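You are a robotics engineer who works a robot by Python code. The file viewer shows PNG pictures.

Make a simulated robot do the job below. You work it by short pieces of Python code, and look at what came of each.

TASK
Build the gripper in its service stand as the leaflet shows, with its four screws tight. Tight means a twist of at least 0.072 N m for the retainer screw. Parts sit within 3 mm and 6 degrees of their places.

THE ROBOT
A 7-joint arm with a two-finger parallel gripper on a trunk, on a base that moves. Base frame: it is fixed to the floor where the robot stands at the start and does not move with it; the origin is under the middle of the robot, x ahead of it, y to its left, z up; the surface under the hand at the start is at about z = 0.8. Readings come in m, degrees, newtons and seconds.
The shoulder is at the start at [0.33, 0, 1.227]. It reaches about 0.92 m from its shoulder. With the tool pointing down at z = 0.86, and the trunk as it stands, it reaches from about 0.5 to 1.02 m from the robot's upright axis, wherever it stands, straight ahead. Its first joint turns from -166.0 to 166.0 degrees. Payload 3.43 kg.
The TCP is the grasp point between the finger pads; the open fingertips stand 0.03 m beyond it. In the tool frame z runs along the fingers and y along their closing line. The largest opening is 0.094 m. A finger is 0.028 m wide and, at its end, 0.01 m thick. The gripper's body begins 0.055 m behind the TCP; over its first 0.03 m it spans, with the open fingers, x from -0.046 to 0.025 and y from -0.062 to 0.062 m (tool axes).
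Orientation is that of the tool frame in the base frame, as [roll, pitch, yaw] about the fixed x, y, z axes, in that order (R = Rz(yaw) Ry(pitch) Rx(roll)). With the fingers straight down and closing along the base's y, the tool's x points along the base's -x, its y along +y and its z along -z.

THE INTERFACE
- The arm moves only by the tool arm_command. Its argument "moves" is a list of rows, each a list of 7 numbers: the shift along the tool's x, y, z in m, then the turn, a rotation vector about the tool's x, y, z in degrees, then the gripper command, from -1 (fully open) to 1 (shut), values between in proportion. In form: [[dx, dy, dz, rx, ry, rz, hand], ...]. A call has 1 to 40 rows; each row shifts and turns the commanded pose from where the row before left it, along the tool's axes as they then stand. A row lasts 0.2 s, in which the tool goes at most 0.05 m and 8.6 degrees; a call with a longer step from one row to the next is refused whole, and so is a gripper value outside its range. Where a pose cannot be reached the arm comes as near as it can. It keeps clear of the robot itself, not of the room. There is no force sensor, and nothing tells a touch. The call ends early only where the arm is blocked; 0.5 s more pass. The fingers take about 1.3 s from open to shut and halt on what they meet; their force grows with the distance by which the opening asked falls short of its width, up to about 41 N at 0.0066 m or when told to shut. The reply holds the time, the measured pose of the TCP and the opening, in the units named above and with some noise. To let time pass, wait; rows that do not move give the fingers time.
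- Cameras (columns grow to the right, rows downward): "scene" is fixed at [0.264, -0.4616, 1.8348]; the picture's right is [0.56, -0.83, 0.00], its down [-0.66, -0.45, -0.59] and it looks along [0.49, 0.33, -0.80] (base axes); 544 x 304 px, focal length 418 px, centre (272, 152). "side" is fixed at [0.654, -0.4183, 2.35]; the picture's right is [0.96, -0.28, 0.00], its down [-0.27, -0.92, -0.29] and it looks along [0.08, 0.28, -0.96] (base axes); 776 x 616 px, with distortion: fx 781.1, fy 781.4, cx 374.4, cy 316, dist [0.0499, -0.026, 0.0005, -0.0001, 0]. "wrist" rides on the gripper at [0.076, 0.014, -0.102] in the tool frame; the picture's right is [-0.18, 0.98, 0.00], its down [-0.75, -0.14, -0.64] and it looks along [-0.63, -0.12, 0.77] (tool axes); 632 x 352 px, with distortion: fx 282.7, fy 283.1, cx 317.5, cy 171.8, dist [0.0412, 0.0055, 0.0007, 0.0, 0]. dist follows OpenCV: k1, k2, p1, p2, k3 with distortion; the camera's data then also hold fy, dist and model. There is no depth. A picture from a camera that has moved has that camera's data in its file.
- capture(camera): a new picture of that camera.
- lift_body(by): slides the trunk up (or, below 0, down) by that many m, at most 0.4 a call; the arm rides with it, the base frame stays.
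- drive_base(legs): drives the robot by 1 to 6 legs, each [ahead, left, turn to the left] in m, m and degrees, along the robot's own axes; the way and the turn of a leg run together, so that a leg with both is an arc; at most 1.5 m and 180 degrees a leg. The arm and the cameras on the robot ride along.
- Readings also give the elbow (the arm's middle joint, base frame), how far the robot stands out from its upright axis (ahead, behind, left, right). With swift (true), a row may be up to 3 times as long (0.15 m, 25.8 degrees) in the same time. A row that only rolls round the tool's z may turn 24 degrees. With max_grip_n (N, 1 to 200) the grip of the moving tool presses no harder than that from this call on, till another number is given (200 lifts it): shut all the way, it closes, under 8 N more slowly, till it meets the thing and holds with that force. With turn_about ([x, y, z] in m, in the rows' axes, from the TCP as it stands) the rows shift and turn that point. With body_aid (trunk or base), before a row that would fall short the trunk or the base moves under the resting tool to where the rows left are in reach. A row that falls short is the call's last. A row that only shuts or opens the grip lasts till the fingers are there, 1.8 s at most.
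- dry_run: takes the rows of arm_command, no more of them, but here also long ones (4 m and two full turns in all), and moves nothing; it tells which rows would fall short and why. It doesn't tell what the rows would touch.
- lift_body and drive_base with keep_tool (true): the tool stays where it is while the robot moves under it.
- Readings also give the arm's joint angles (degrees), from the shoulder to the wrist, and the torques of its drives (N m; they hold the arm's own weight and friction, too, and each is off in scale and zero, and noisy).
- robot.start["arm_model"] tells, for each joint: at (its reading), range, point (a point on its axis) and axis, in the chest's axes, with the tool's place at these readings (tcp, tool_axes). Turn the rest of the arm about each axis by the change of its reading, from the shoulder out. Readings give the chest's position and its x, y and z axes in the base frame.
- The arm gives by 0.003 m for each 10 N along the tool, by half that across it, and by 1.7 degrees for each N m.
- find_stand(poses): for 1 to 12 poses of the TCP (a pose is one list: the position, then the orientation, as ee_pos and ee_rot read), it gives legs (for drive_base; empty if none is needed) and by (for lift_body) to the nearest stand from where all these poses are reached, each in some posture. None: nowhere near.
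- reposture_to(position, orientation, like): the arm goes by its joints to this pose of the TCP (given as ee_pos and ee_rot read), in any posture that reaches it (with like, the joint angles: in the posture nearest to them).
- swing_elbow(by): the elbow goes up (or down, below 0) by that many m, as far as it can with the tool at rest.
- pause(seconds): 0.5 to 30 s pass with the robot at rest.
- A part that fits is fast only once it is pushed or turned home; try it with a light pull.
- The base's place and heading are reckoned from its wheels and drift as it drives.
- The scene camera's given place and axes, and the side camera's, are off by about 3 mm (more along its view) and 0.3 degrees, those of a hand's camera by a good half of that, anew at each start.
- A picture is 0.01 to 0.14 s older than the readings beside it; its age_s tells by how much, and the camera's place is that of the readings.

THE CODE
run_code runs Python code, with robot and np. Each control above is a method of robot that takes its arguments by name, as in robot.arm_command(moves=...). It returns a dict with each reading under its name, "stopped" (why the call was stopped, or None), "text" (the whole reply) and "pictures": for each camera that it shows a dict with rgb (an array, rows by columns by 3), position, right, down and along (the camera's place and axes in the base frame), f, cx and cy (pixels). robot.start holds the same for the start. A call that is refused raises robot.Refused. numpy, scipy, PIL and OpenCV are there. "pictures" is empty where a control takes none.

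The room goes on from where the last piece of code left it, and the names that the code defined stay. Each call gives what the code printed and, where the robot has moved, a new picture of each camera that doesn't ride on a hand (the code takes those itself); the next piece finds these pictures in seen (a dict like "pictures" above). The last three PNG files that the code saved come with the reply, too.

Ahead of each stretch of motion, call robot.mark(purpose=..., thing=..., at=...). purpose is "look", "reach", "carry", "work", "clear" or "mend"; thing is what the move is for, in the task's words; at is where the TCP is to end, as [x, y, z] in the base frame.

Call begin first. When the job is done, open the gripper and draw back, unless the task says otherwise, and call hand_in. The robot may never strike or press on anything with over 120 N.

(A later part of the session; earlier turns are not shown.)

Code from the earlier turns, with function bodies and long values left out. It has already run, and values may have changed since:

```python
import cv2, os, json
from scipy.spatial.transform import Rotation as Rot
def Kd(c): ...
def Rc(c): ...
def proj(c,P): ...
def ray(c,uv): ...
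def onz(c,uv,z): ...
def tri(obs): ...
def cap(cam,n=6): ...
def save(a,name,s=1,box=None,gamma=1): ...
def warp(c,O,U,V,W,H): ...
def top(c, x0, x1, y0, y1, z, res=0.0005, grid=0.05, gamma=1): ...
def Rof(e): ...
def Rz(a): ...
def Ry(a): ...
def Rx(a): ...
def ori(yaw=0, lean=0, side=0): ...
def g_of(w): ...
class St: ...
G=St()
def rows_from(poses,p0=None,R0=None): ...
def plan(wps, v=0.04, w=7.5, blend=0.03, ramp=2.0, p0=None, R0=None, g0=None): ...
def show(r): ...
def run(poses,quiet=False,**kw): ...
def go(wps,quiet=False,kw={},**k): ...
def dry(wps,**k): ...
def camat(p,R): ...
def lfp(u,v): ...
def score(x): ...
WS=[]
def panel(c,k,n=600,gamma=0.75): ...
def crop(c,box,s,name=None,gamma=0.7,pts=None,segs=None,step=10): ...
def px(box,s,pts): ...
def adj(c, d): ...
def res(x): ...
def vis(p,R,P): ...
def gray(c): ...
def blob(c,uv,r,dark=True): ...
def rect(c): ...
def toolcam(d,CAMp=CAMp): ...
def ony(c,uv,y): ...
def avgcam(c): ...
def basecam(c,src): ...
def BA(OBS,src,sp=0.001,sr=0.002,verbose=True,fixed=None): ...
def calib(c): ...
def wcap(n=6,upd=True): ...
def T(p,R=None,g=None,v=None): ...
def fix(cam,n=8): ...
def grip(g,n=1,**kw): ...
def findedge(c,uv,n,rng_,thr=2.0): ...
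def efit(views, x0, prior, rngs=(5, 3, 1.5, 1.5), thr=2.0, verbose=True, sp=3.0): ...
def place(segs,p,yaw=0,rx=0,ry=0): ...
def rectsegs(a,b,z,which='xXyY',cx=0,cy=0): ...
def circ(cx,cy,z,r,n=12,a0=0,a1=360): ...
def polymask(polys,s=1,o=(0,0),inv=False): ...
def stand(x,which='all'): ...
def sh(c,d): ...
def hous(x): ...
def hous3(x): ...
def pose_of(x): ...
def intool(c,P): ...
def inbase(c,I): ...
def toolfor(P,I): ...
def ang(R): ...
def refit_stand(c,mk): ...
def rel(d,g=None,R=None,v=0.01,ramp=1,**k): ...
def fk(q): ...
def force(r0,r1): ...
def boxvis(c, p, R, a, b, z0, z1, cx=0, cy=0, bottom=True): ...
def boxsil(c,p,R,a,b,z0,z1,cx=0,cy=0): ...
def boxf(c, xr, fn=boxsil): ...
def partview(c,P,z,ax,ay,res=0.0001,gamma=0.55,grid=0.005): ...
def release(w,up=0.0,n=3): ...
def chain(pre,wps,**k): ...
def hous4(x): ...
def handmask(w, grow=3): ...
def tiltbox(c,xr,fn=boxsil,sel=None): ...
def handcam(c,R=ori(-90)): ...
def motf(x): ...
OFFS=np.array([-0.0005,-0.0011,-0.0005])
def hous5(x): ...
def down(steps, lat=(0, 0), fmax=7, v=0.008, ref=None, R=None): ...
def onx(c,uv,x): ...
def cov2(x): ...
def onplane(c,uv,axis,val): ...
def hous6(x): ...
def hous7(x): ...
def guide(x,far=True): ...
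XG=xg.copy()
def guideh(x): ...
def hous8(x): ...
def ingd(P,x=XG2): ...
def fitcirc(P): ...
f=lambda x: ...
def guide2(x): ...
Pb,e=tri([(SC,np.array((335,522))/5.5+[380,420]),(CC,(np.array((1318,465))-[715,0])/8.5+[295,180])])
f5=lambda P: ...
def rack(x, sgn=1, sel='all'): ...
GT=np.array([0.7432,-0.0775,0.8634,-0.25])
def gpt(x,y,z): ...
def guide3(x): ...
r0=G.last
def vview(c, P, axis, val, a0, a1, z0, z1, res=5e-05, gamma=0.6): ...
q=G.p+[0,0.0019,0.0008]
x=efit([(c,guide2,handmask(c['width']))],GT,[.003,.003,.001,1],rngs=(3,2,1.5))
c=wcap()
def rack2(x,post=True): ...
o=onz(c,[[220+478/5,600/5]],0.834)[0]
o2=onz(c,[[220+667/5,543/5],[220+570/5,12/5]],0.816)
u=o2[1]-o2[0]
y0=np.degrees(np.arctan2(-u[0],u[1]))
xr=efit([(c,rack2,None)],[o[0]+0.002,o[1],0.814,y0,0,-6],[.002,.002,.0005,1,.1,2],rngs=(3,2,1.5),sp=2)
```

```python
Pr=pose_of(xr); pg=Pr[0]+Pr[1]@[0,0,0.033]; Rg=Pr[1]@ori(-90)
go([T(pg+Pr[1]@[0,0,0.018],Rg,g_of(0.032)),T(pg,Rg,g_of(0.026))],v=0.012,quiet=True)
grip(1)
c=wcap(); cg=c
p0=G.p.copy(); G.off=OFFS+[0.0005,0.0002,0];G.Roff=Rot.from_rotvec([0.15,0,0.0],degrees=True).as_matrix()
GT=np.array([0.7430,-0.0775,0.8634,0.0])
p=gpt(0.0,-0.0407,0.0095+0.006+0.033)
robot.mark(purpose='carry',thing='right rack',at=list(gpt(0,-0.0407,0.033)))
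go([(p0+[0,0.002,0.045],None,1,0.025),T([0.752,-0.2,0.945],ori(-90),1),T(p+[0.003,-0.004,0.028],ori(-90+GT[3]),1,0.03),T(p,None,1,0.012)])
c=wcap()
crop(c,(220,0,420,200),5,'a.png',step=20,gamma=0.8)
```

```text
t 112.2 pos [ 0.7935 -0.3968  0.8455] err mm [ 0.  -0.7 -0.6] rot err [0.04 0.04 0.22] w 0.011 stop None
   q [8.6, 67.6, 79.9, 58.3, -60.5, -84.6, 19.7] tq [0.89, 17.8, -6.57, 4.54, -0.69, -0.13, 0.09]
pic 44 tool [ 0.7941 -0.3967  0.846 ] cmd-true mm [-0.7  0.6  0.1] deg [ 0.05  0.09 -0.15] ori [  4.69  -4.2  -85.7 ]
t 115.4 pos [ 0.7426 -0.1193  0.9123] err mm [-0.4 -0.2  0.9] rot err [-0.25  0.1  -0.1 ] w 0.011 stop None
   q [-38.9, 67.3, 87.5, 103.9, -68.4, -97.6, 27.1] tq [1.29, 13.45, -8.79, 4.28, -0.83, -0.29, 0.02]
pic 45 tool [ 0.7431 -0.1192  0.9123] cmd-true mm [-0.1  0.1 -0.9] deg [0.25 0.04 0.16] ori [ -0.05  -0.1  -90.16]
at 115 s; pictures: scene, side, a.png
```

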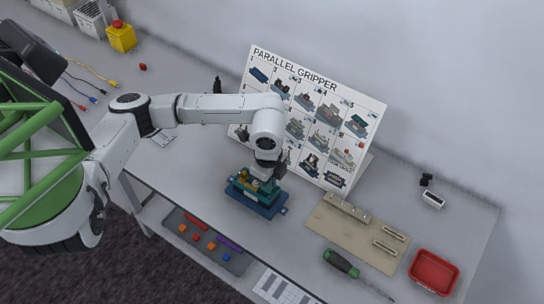

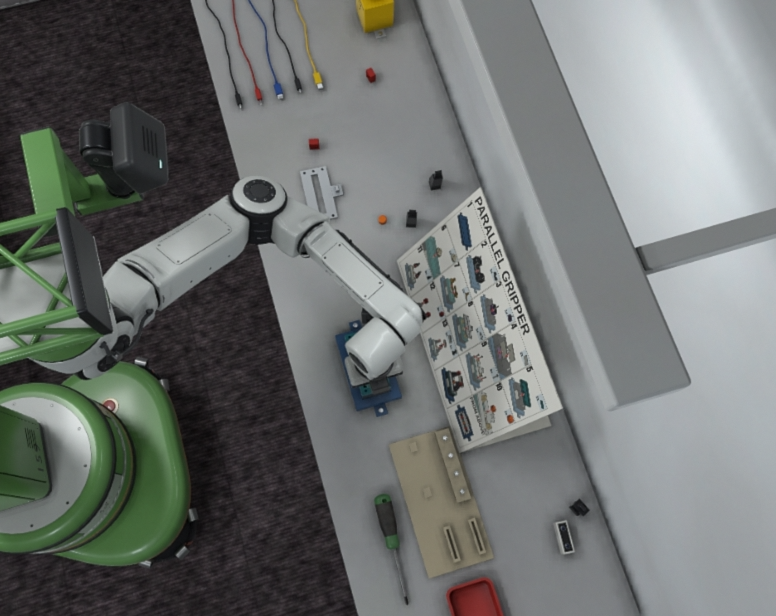

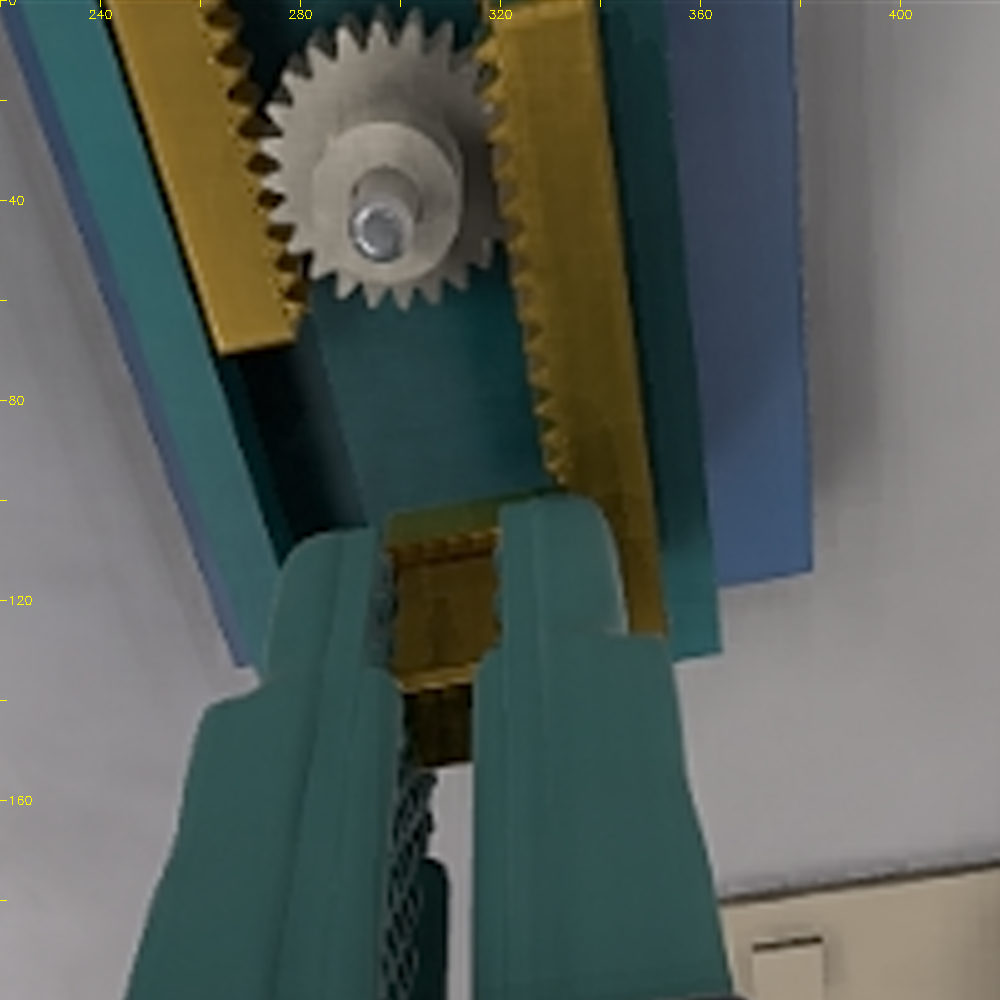

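```python
def guide4(x):
    a,b=XG[6:8]
    S=[[(a,.02,0),(a,-b,0)],[(-a,.02,0),(-a,-.05,0)],[(a,-b,0),(0.0235,-b,0)],[(-.022,-.017,0),(-.022,-.045,0)]]
    return place(S,x[:3],x[3])
mk4=handmask(c['width'],2)
x=efit([(c,guide4,mk4)],GT,[.003,.003,.0007,.5],rngs=(3,2,1.5),sp=2)
def rack3(x):
    S=[[(.0214,.004,0),(.0214,.05,0)],[(-.005,.0083,0),(.005,.0083,0)],[(-.005,.0083,-.0077),(.005,.0083,-.0077)],[(.0125,.0547,0),(.0205,.0547,0)]]
    return place(S,x[:3],x[3])
p=c['tool'][0]
xr=efit([(c,rack3,None)],[p[0],p[1]+0.001,p[2]-0.0325,0],[.0005,.002,.0005,.5],rngs=(3,2,1.5),sp=2)
print('tool',ingd(p,x)*1000,'rack',ingd(xr[:3],x)*1000,'yaw',xr[3]-x[3],'bar end outer',ingd(xr[:3]+Rz(xr[3])@[.0214,.0547,0],x)*1000, 'rack A end',ingd(onz(c,[[271,70]],x[2]-0.0005),x)*1000)
crop(c,(230,0,390,160),6,'a.png',step=20,gamma=0.7,segs=list(guide4(x))+list(rack3(xr)))
```

```text
fit [ 0.7424 -0.0775  0.8641  0.1165] 
  sd [0.     0.003  0.0001 0.0616] n [143] med [0.08]
fit [ 0.7434 -0.1182  0.8799  0.1958] 
  sd [0.0001 0.0002 0.0005 0.1169] n [67] med [0.08]
tool [  0.6007 -41.7072  48.212 ] rack [  0.8782 -40.693   15.7404] yaw 0.07925861331874029 bar end outer [22.2025 14.0365 15.7404] rack A end [[-17.2883 -15.1571  -0.5   ]]
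at 115 s; pictures: a.png
```

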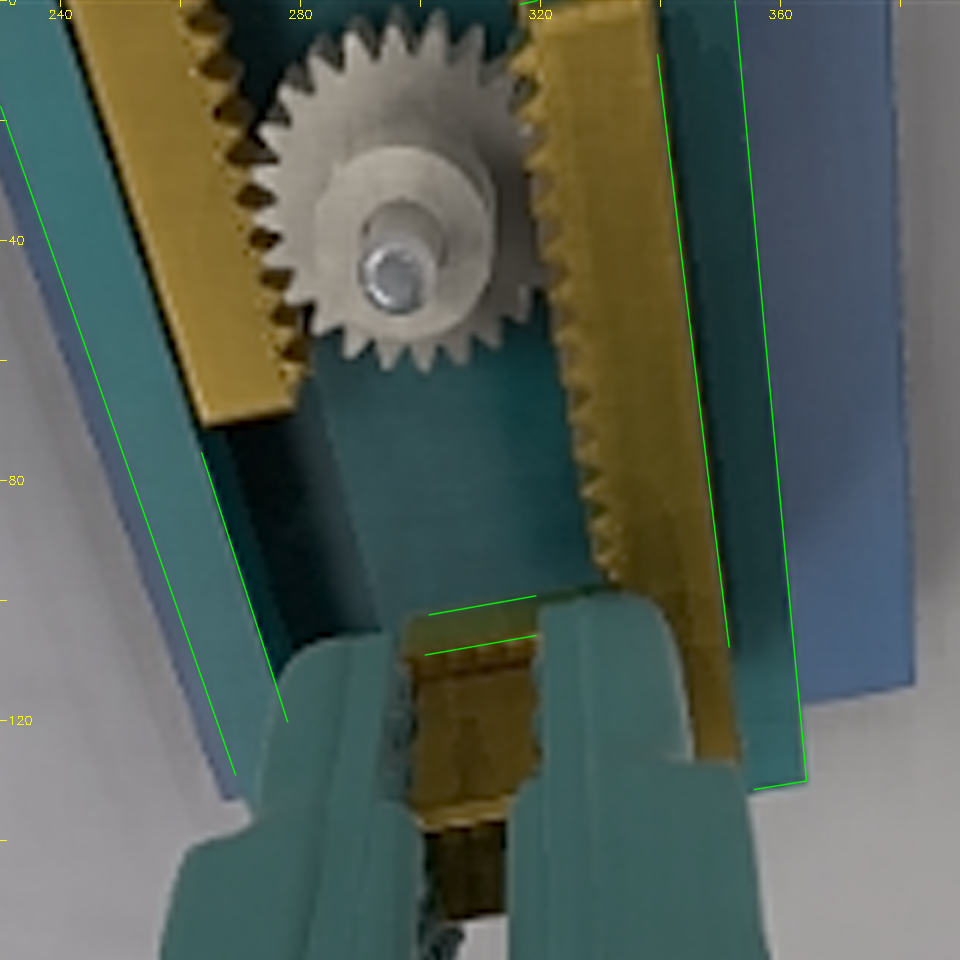

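```python
r0=G.last
F=down([0.009,0.0085],lat=(-0.00075,0.0),fmax=3.5,v=0.005)
c=wcap()
x=efit([(c,guide4,mk4)],GT,[.003,.003,.0007,.5],rngs=(3,2,1.5),sp=2)
p=c['tool'][0]
xr=efit([(c,rack3,None)],[p[0],p[1]+0.001,p[2]-0.0325,0],[.0005,.002,.0005,.5],rngs=(3,2,1.5),sp=2)
print('tool',ingd(p,x)*1000,'rack',ingd(xr[:3],x)*1000,'yaw',xr[3]-x[3])
crop(c,(230,0,390,160),5,'a.png',step=20,gamma=0.7)
```

```text
down 9.0 mm  F [-1.5  1.1 10.7] lag mm [-0.  -0.3  2.1] w 0.011 None
pic 46 tool [ 0.7421 -0.1186  0.9061] cmd-true mm [ 0.2 -0.5 -3.7] deg [0.26 0.29 0.13] ori [  0.14  -0.32 -90.13]
fit [ 0.7424 -0.0775  0.8625  0.149 ] 
  sd [0.     0.003  0.0001 0.0586] n [141] med [0.06]
fit [ 0.743  -0.1175  0.8737  0.2514] 
  sd [0.0001 0.0003 0.0005 0.1156] n [66] med [0.08]
tool [ -0.4718 -41.0756  43.5828] rack [  0.4583 -40.0392  11.1384] yaw 0.10238105118954677
at 116 s; pictures: scene, side, a.png
```

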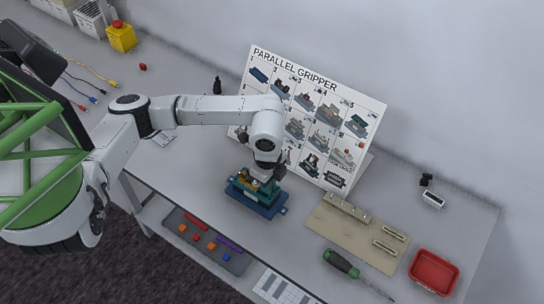

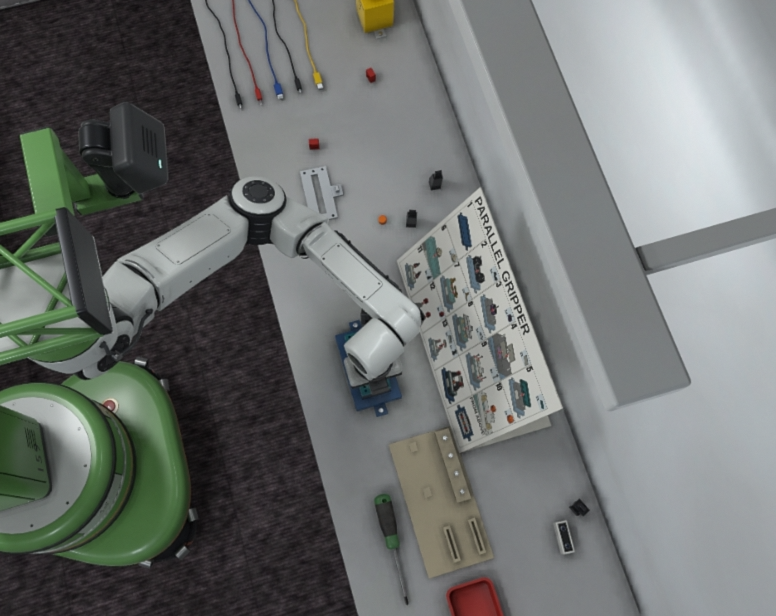

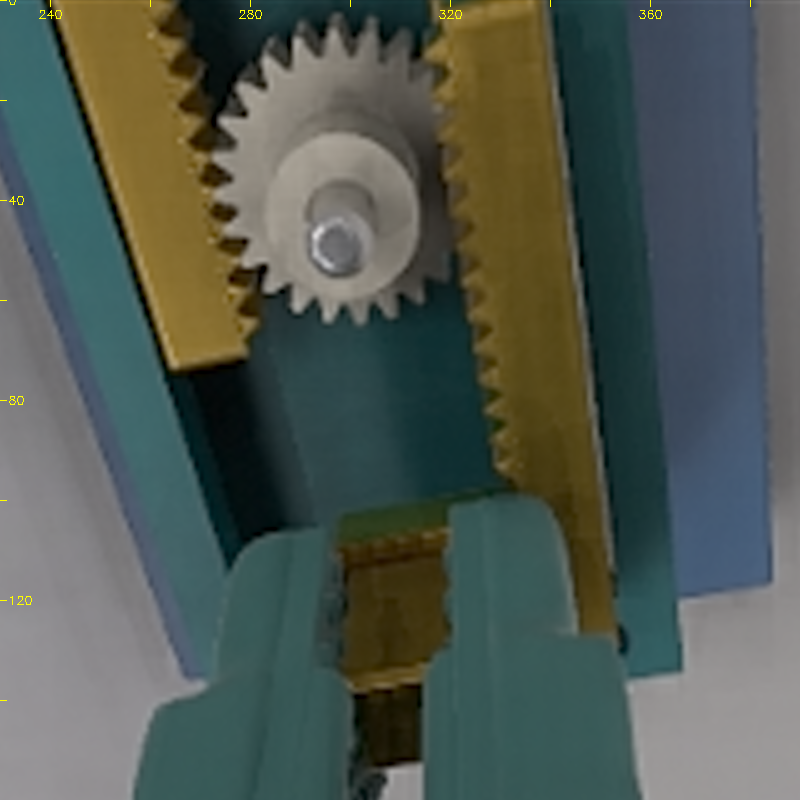

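```python
q=G.p.copy()
go([(q+[0,0,0.0042],None,1,0.004),(q+[-0.0006,0,0.0042],None,1,0.001)],ramp=1,quiet=True)
F=down([0.004,0.0085],fmax=4,v=0.004)
c=wcap()
x=efit([(c,guide4,mk4)],GT,[.003,.003,.0007,.5],rngs=(3,2,1.5),sp=2)
p=c['tool'][0]
xr=efit([(c,rack3,None)],[p[0],p[1]+0.001,p[2]-0.0325,0],[.0005,.002,.0005,.5],rngs=(3,2,1.5),sp=2)
print('tool',ingd(p,x)*1000,'rack',ingd(xr[:3],x)*1000,'yaw',xr[3]-x[3])
crop(c,(230,0,390,160),5,'a.png',step=20,gamma=0.7)
```

```text
down 4.0 mm  F [-1.2 -1.8  9.8] lag mm [-0.5  0.   3.8] w 0.011 None
pic 47 tool [ 0.7418 -0.1187  0.9066] cmd-true mm [-0.2 -0.4 -4. ] deg [0.5  0.43 0.21] ori [  0.06  -0.61 -90.21]
fit [ 0.7425 -0.0775  0.863   0.0778] 
  sd [0.     0.003  0.0001 0.0586] n [142] med [0.07]
fit [ 0.7429 -0.1178  0.8742  0.2052] 
  sd [0.0001 0.0003 0.0005 0.1175] n [66] med [0.11]
tool [ -0.7073 -41.1956  43.6323] rack [  0.3899 -40.2885  11.2132] yaw 0.12745931549890294
at 118 s; pictures: scene, side, a.png
```

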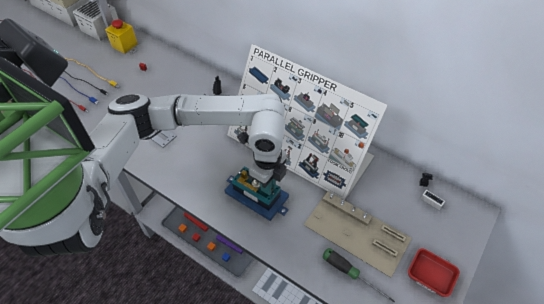

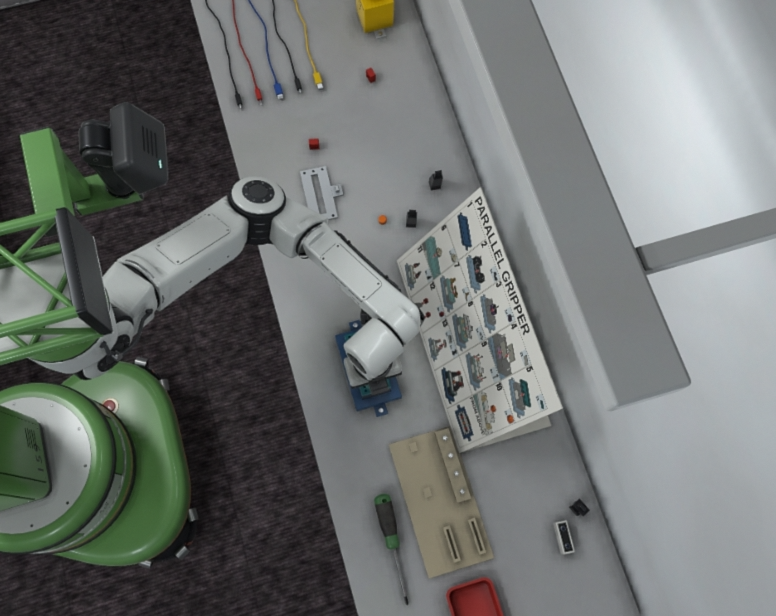

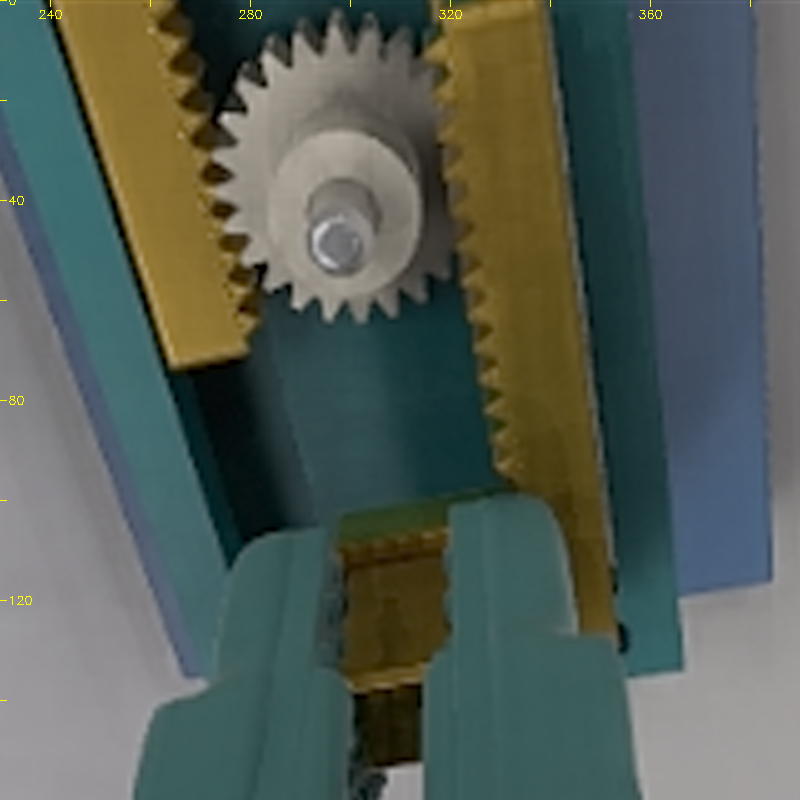

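```python
x47=x.copy()
def sub(c,x,z,x0,x1,y0,y1,res=0.00005,gamma=0.6,gx=0.002,gy=0.01):
    R=Rz(x[3]);p=np.array(x[:3]); W=int(round((y1-y0)/res));H=int(round((x1-x0)/res))
    im=warp(c,p+R@np.array([x1,y1,z]),-R[:,1]*res,-R[:,0]*res,W,H); im=(255*(im/255)**gamma).astype(np.uint8).copy()
    for a in np.arange(np.ceil(x0/gx),np.floor(x1/gx)+1)*gx:
        r=int(round((x1-a)/res)); cv2.putText(im,'%d'%round(a*1000),(2,r+4),0,0.4,(255,255,0),1)
        for b in np.arange(np.ceil(y0/gy),np.floor(y1/gy)+1)*gy: cv2.circle(im,(int(round((y1-b)/res)),r),1,(255,0,255),-1)
    for b in np.arange(np.ceil(y0/gy),np.floor(y1/gy)+1)*gy: cv2.putText(im,'%d'%round(b*1000),(int(round((y1-b)/res))-10,12),0,0.4,(255,255,0),1)
    return im
x45=efit([(WS[45],guide4,mk4)],GT,[.003,.003,.0007,.5],rngs=(3,2,1.5),sp=2,verbose=False)
save(np.vstack([sub(WS[47],x47,0,0.006,0.031,-0.066,0.014),sub(WS[45],x45,0.0057,0.006,0.031,-0.066,0.014)]),'a.png')
print(G.log[-4][3]['joint torques'],G.log[-2][3]['joint torques'],G.last['joint torques'],force(r0,G.log[-2][3]))
```

```text
[1.29, 13.45, -8.79, 4.28, -0.83, -0.29, 0.02] [1.95, 12.77, -7.59, 4.94, -0.87, -0.27, 0.08] [0.28, 11.05, -4.4, 2.91, -0.13, -0.34, -0.01] [1.5 0.9 2. ]
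at 118 s; pictures: a.png
```

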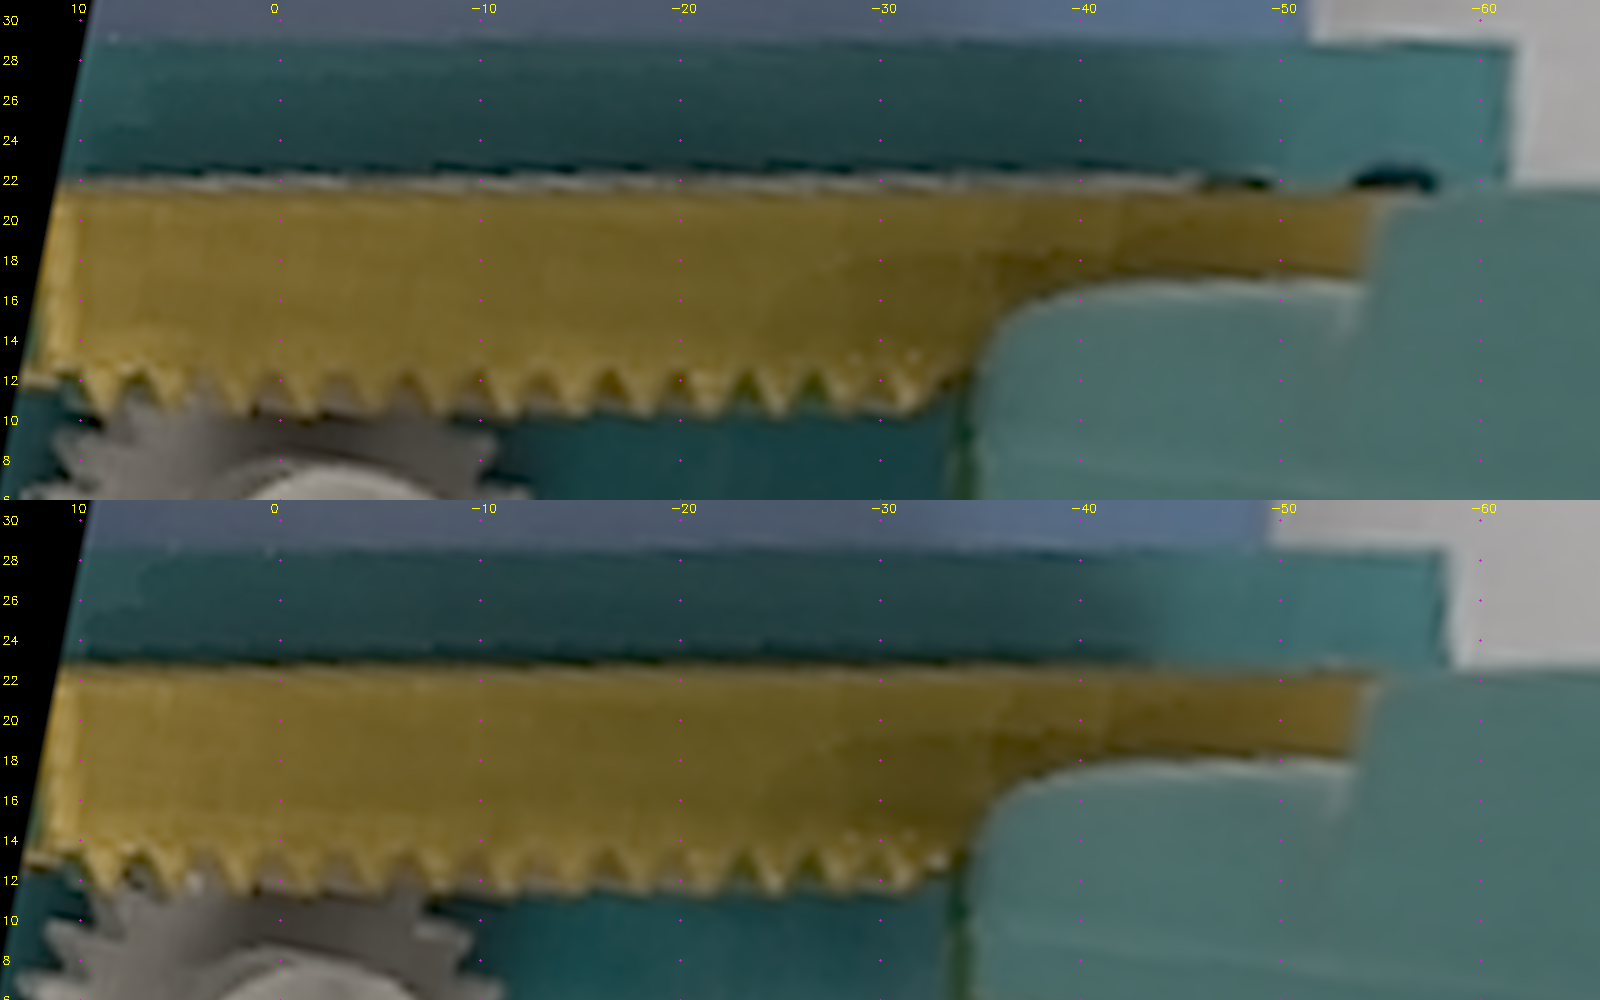

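```python
q=G.p.copy()
go([(q+[0,0,0.0055],None,1,0.004),(q+[0.0006,0.0016,0.0055],None,1,0.002)],ramp=1,quiet=True)
F=down([0.005,0.0085],fmax=4,v=0.004)
c=wcap()
x=efit([(c,guide4,mk4)],GT,[.003,.003,.0007,.5],rngs=(3,2,1.5),sp=2)
print('tool',ingd(c['tool'][0],x)*1000)
save(sub(c,x,0,-0.004,0.031,-0.066,0.018,res=0.00006),'a.png')
```

```text
down 5.0 mm  F [2.  0.3 6.9] lag mm [1.8 1.2 3.8] w 0.011 None
pic 48 tool [ 0.7428 -0.1164  0.9059] cmd-true mm [-0.5 -1.1 -2.8] deg [-0.24  0.25  0.03] ori [  0.51   0.11 -90.03]
fit [ 0.7429 -0.0775  0.8629  0.2045] 
  sd [0.     0.003  0.0001 0.0612] n [135] med [0.07]
tool [ -0.2831 -38.8869  42.9302]
at 119 s; pictures: scene, side, a.png
```

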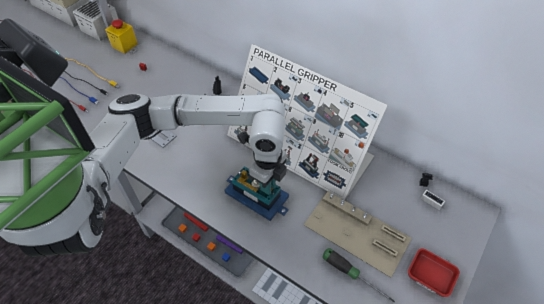

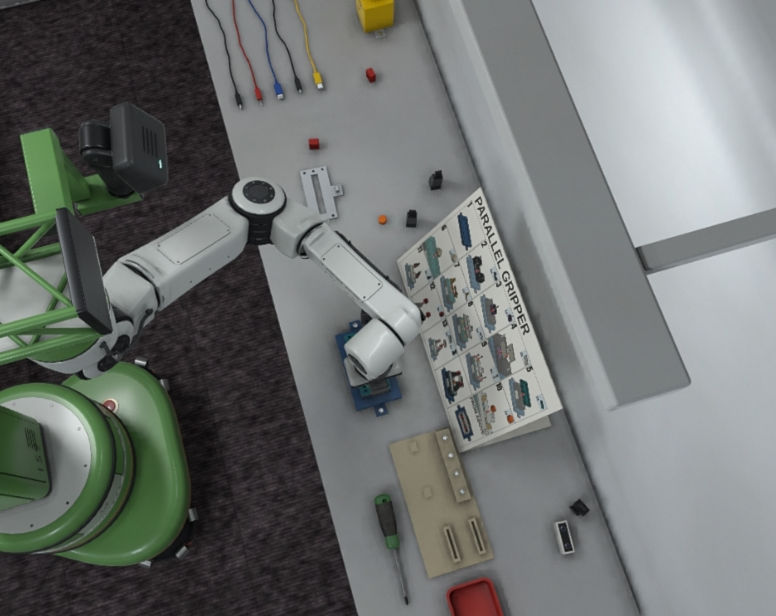

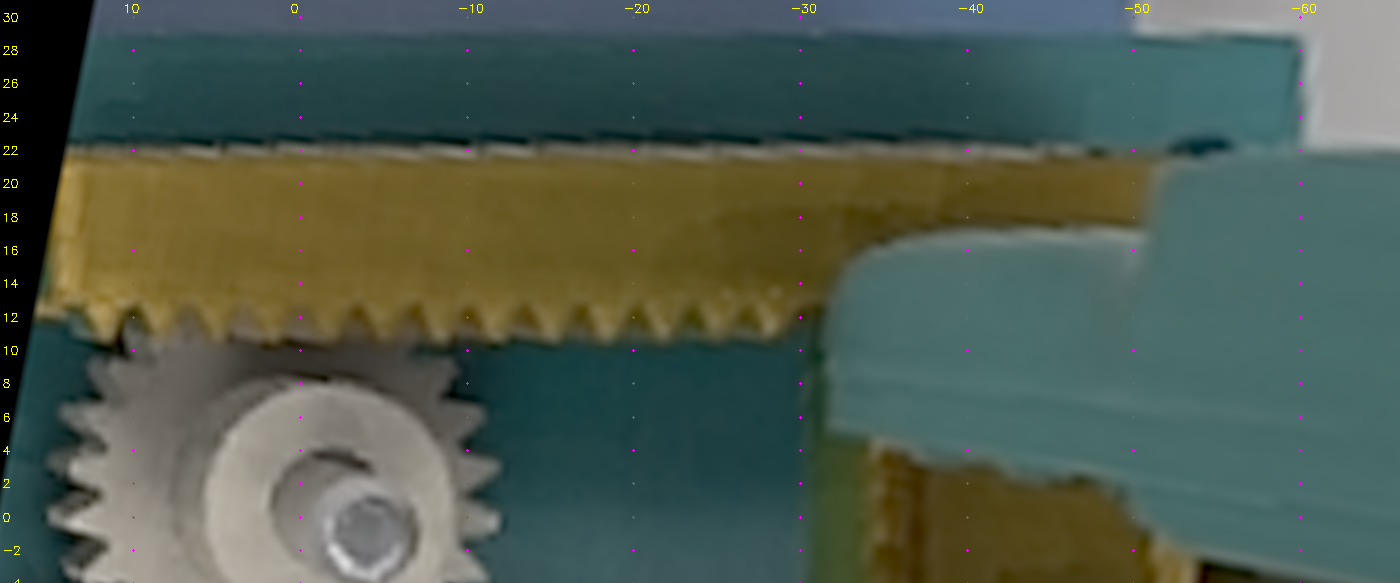

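```python
q=G.p.copy()
robot.mark(purpose='mend',thing='pinion',at=list(G.p+[-0.005,0,0.005]))
go([(q+[0,0,0.0052],None,1,0.004),(q+[-0.0053,0,0.0052],None,1,0.002)],ramp=1,quiet=True); print(force(r0,G.last))
c=wcap()
def guide5(x):
    a,b=XG[6:8]
    S=[[(a,.02,0),(a,-b,0)],[(-a,.02,0),(-a,-.045,0)],[(a,-b,0),(0.0235,-b,0)],[(-.022,-.017,0),(-.022,-.04,0)],[(-.021,-.0148,-0.0005),(-.014,-.0148,-0.0005)]]
    return place(S,x[:3],x[3])
x=efit([(c,guide5,None)],GT,[.003,.003,.0007,.5],rngs=(4,3,2,1.5),sp=1.5)
print('tool',ingd(c['tool'][0],x)*1000)
save(sub(c,x,0,-0.025,0.031,-0.066,0.018,res=0.00007),'a.png')
```

```text
[ 0.8 -0.1  1.6]
pic 49 tool [ 0.7367 -0.1165  0.9088] cmd-true mm [ 0.2 -1.  -0.5] deg [0.19 0.04 0.04] ori [ -0.01  -0.06 -90.04]
fit [ 0.7422 -0.0767  0.8638  0.1853] 
  sd [0.     0.0001 0.0001 0.0542] n [183] med [0.09]
tool [ -5.6057 -39.8123  45.0335]
at 121 s; pictures: scene, side, a.png
```

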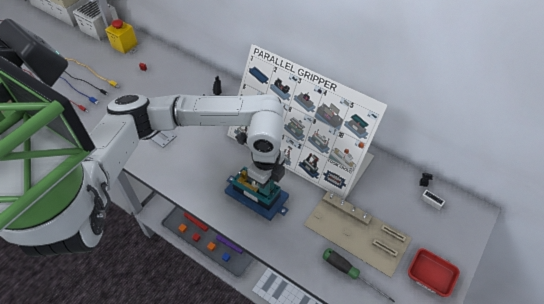

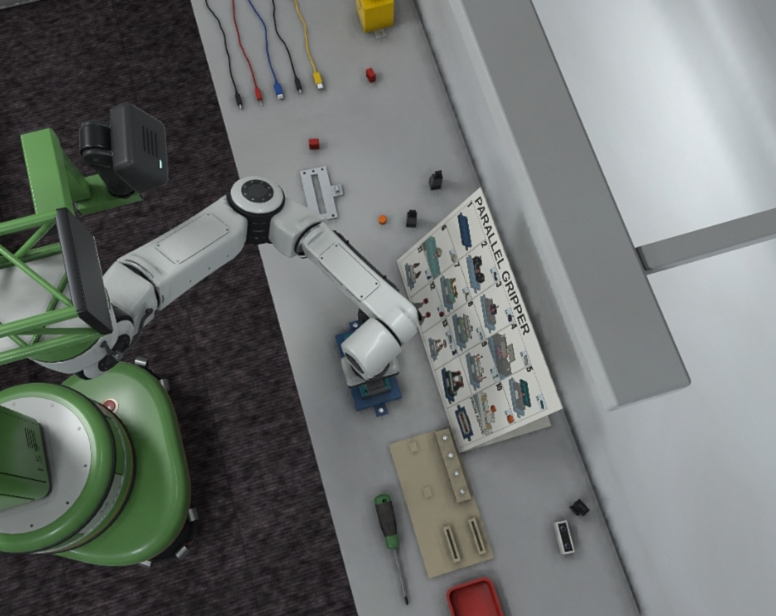

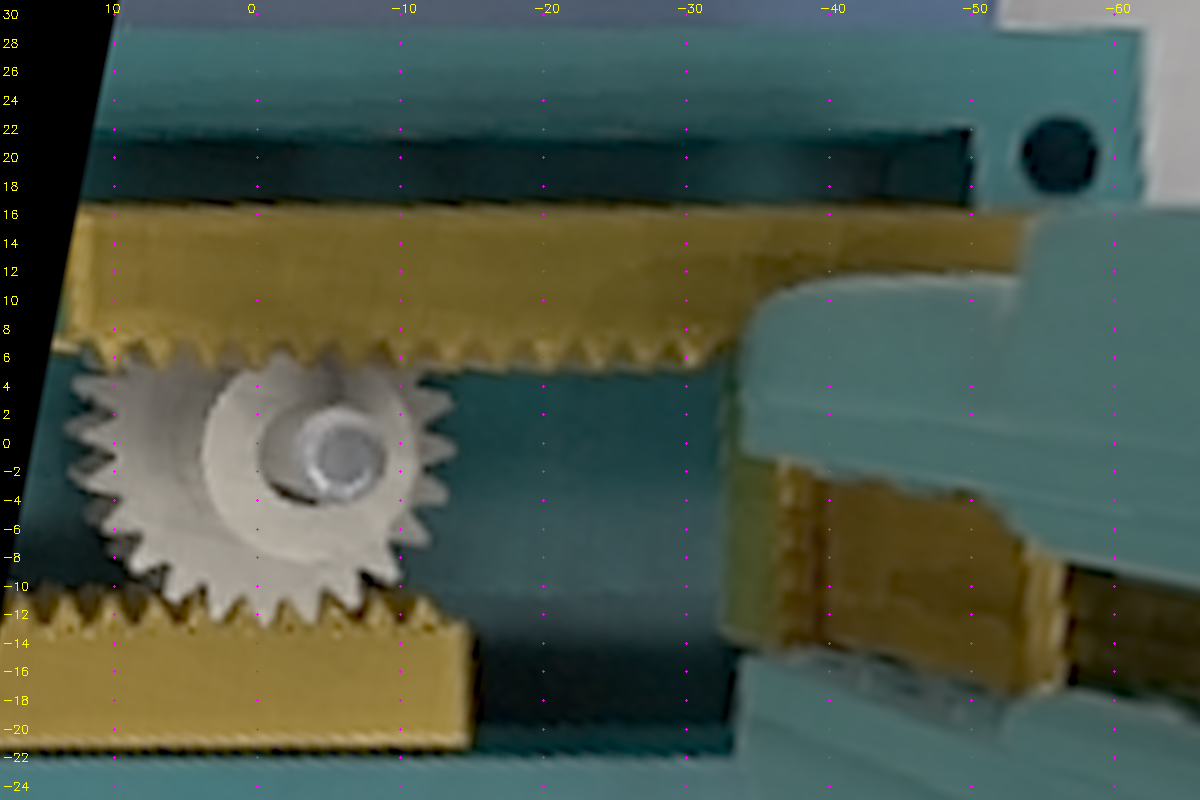

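```python
robot.mark(purpose='carry',thing='right rack',at=list(gpt(0,-0.0405,0.032)))
go([(G.p+[0.0056,0.0001,0],None,1,0.003)],ramp=1,quiet=True)
F=down([0.0055,0.0085],fmax=4,v=0.004)
c=wcap()
x=efit([(c,guide5,mk4)],GT,[.003,.003,.0007,.5],rngs=(4,3,2,1.5),sp=1.5)
print('tool',ingd(c['tool'][0],x)*1000)
save(sub(c,x,0,-0.025,0.031,-0.066,0.018,res=0.00007),'a.png')
```

```text
down 5.5 mm  F [0.6 0.2 6.7] lag mm [-1.4 -0.4  2.2] w 0.011 None
pic 50 tool [ 0.7422 -0.1163  0.9065] cmd-true mm [ 0.4 -1.1 -3.7] deg [-0.25  0.44  0.09] ori [  0.66  -0.03 -90.09]
fit [ 0.7424 -0.076   0.8637  0.1339] 
  sd [0.     0.0001 0.0001 0.0554] n [168] med [0.07]
tool [ -0.3684 -40.2721  42.7691]
at 123 s; pictures: scene, side, a.png
```

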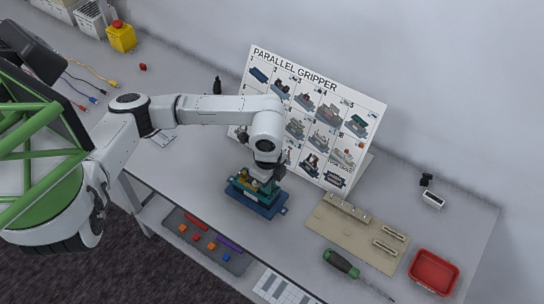

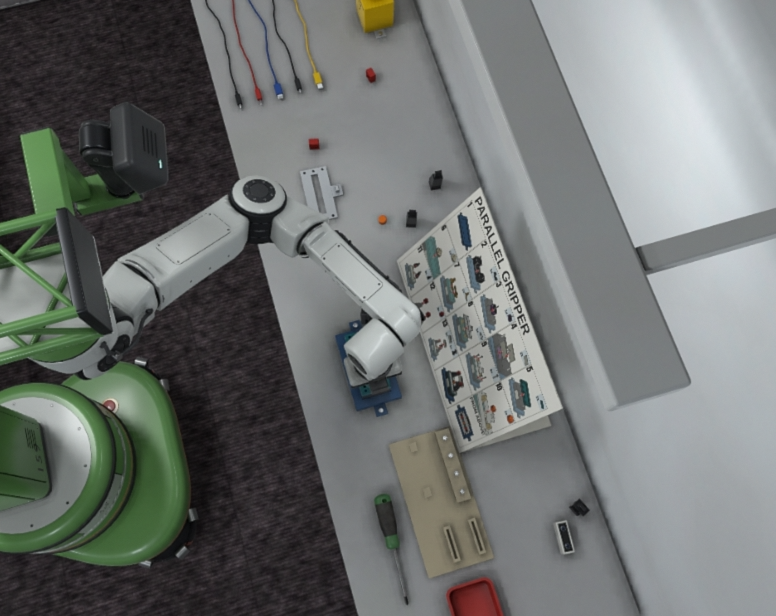

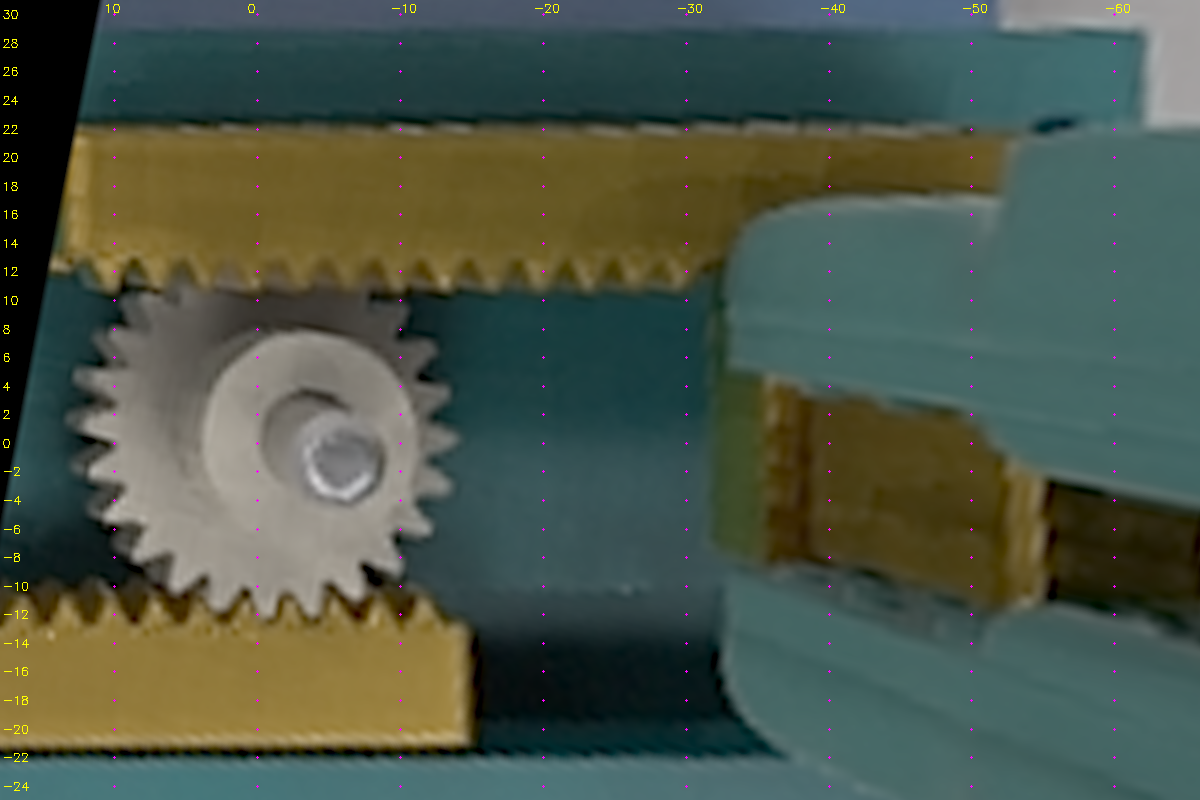

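```python
ims=[]
for k in (45,47,48,49,50):
    cc=WS[k]; xx=efit([(cc,guide5,mk4)],GT,[.003,.003,.0007,.5],rngs=(4,3,2,1.5),sp=1.5,verbose=False)
    print(k,xx,ingd(cc['tool'][0],xx)*1000)
    ims.append(sub(cc,xx,-0.0005,-0.017,0.017,-0.016,0.015,res=0.00005,gamma=0.7,gy=0.002))
cc=WS[42]; xx=efit([(cc,guide2,handmask(cc['width']))],GT,[.003,.003,.001,1],rngs=(3,2,1.5),verbose=False)
ims=[sub(cc,xx,-0.0005,-0.017,0.017,-0.016,0.015,res=0.00005,gamma=0.7,gy=0.002)]+ims
save(np.vstack([np.hstack(ims[:3]),np.hstack(ims[3:])]),'a.png')
```

```text
45 [ 0.7424 -0.0775  0.8641  0.1165] [  0.601  -41.7341  48.2201]
47 [ 0.7425 -0.077   0.863   0.0813] [ -0.7066 -41.7061  43.6386]
48 [ 0.7425 -0.0737  0.8684  0.0922] [  0.2469 -42.6611  37.5099]
49 [ 0.7422 -0.0767  0.8637  0.1965] [ -5.6075 -39.8376  45.0521]
50 [ 0.7424 -0.076   0.8637  0.1339] [ -0.3684 -40.2721  42.7691]
at 123 s; pictures: a.png
```

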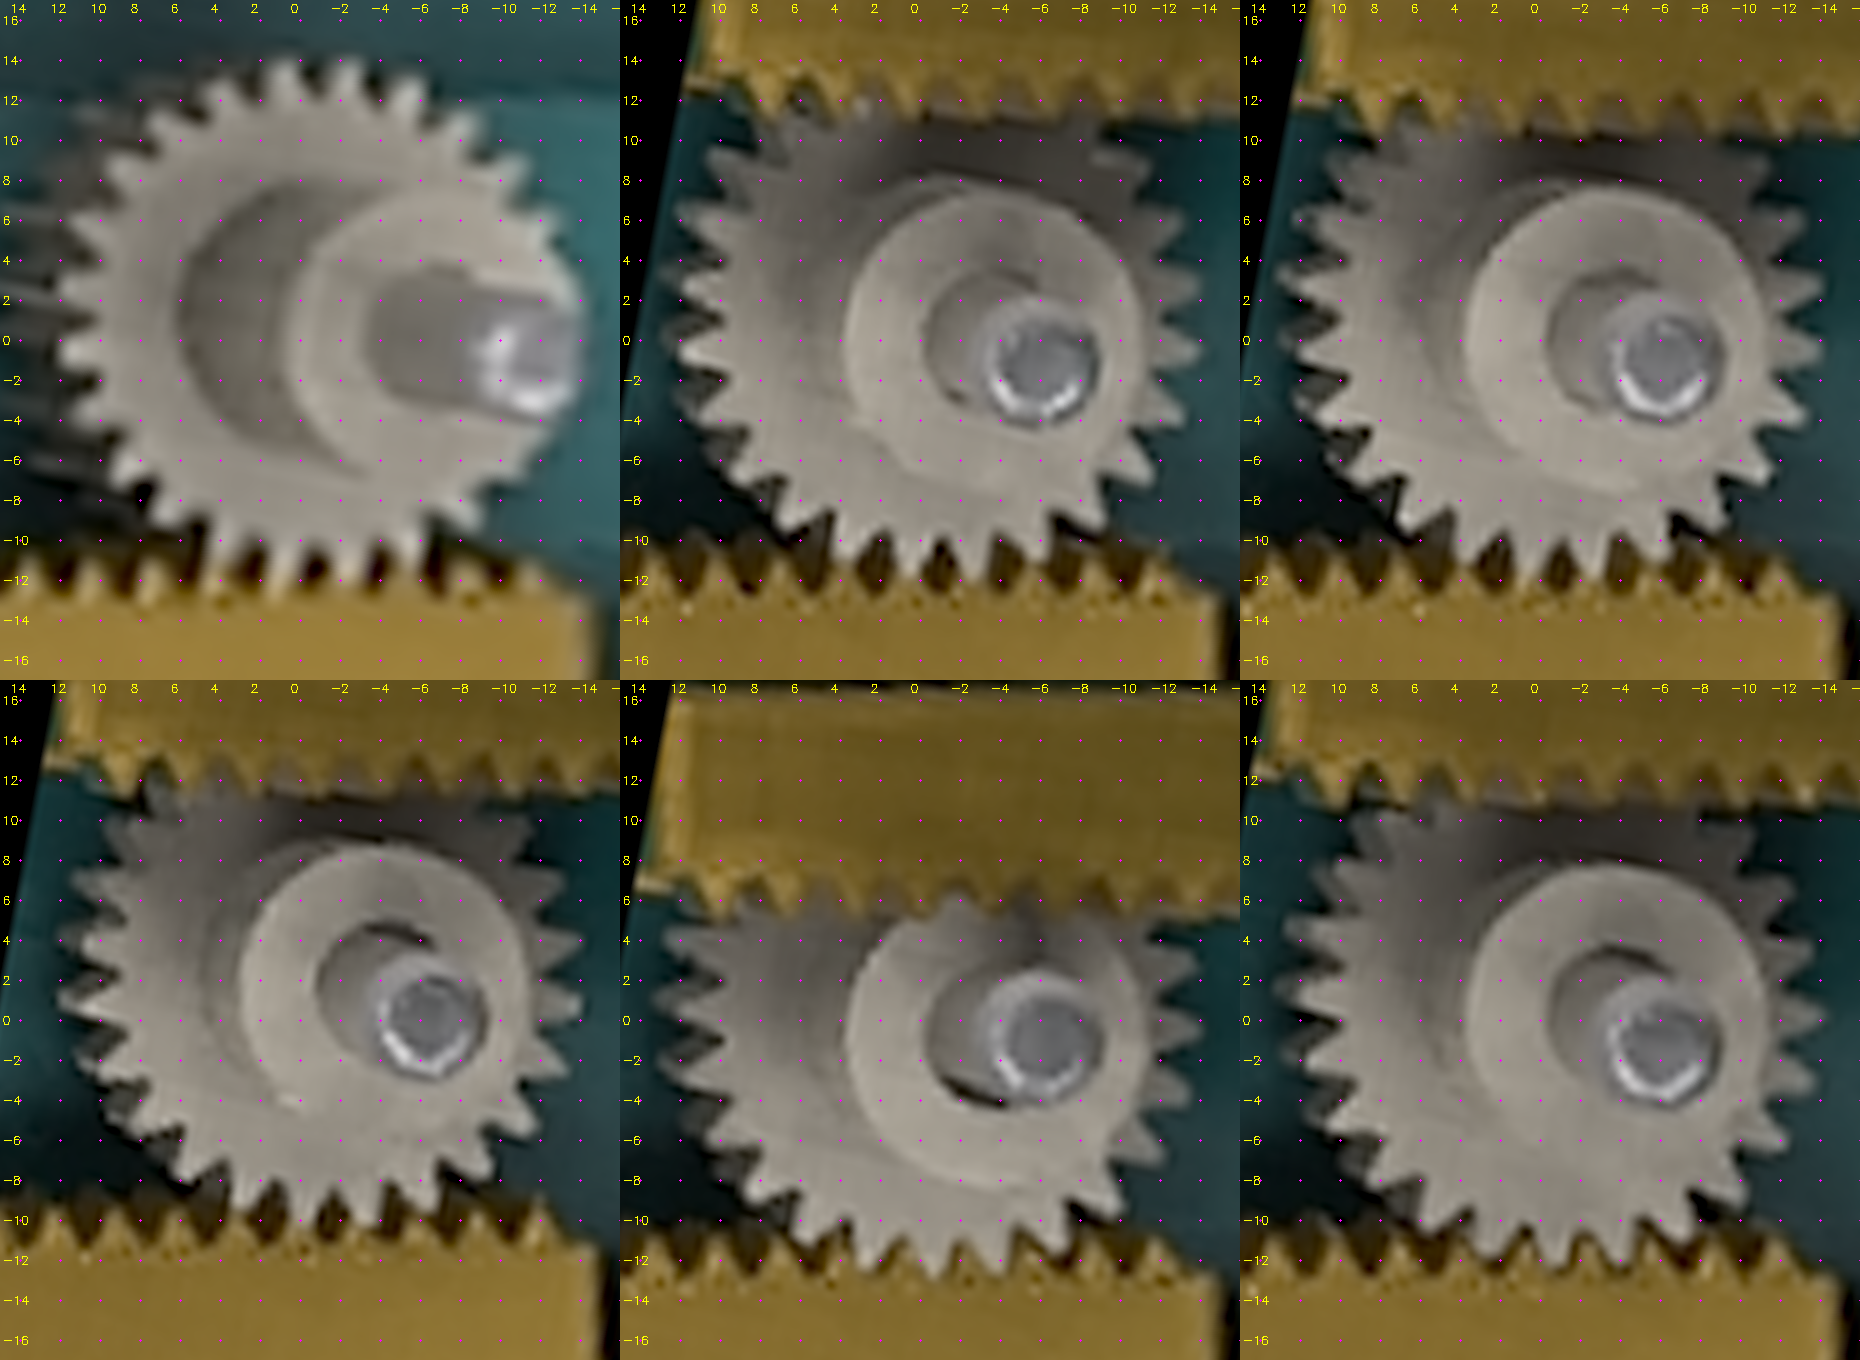

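```python
q=G.p.copy()
go([(q+[0,0,0.0048],None,1,0.004),(q+[0.0003,0.00155,0.0048],None,1,0.002)],ramp=1,quiet=True)
F=down([0.0045,0.009],fmax=4,v=0.004)
c=wcap()
def guide5(x):
    a,b=XG[6:8]
    S=[[(a,.02,0),(a,-b,0)],[(-a,.02,0),(-a,-.03,0)],[(a,-b,0),(0.0235,-b,0)],[(-.022,-.017,0),(-.022,-.03,0)],[(-.021,-.0148,-0.0005),(-.014,-.0148,-0.0005)]]
    return place(S,x[:3],x[3])
GT=np.array([0.7424,-0.0767,0.8636,0.15])
x=efit([(c,guide5,mk4)],GT,[.002,.002,.0005,.3],rngs=(4,3,2,1.5),sp=1.5)
print('tool',ingd(c['tool'][0],x)*1000)
save(sub(c,x,0,-0.025,0.031,-0.066,0.018,res=0.00007),'a.png')
```

```text
down 4.5 mm  F [ 0.2 -0.2  2.4] lag mm [ 0.7 -0.2  1.2] w 0.011 None
down 13.5 mm  F [0.  1.6 7.7] lag mm [-1.1  1.5  3.7] w 0.011 None
pic 51 tool [ 0.7425 -0.1141  0.8962] cmd-true mm [ 0.3 -1.8 -2.1] deg [0.21 0.21 0.08] ori [  0.12  -0.21 -90.08]
fit [ 0.7426 -0.0747  0.8673 -0.0467] 
  sd [0.     0.0001 0.0001 0.0625] n [142] med [0.06]
tool [ -0.0252 -39.3908  28.9061]
at 125 s; pictures: scene, side, a.png
```

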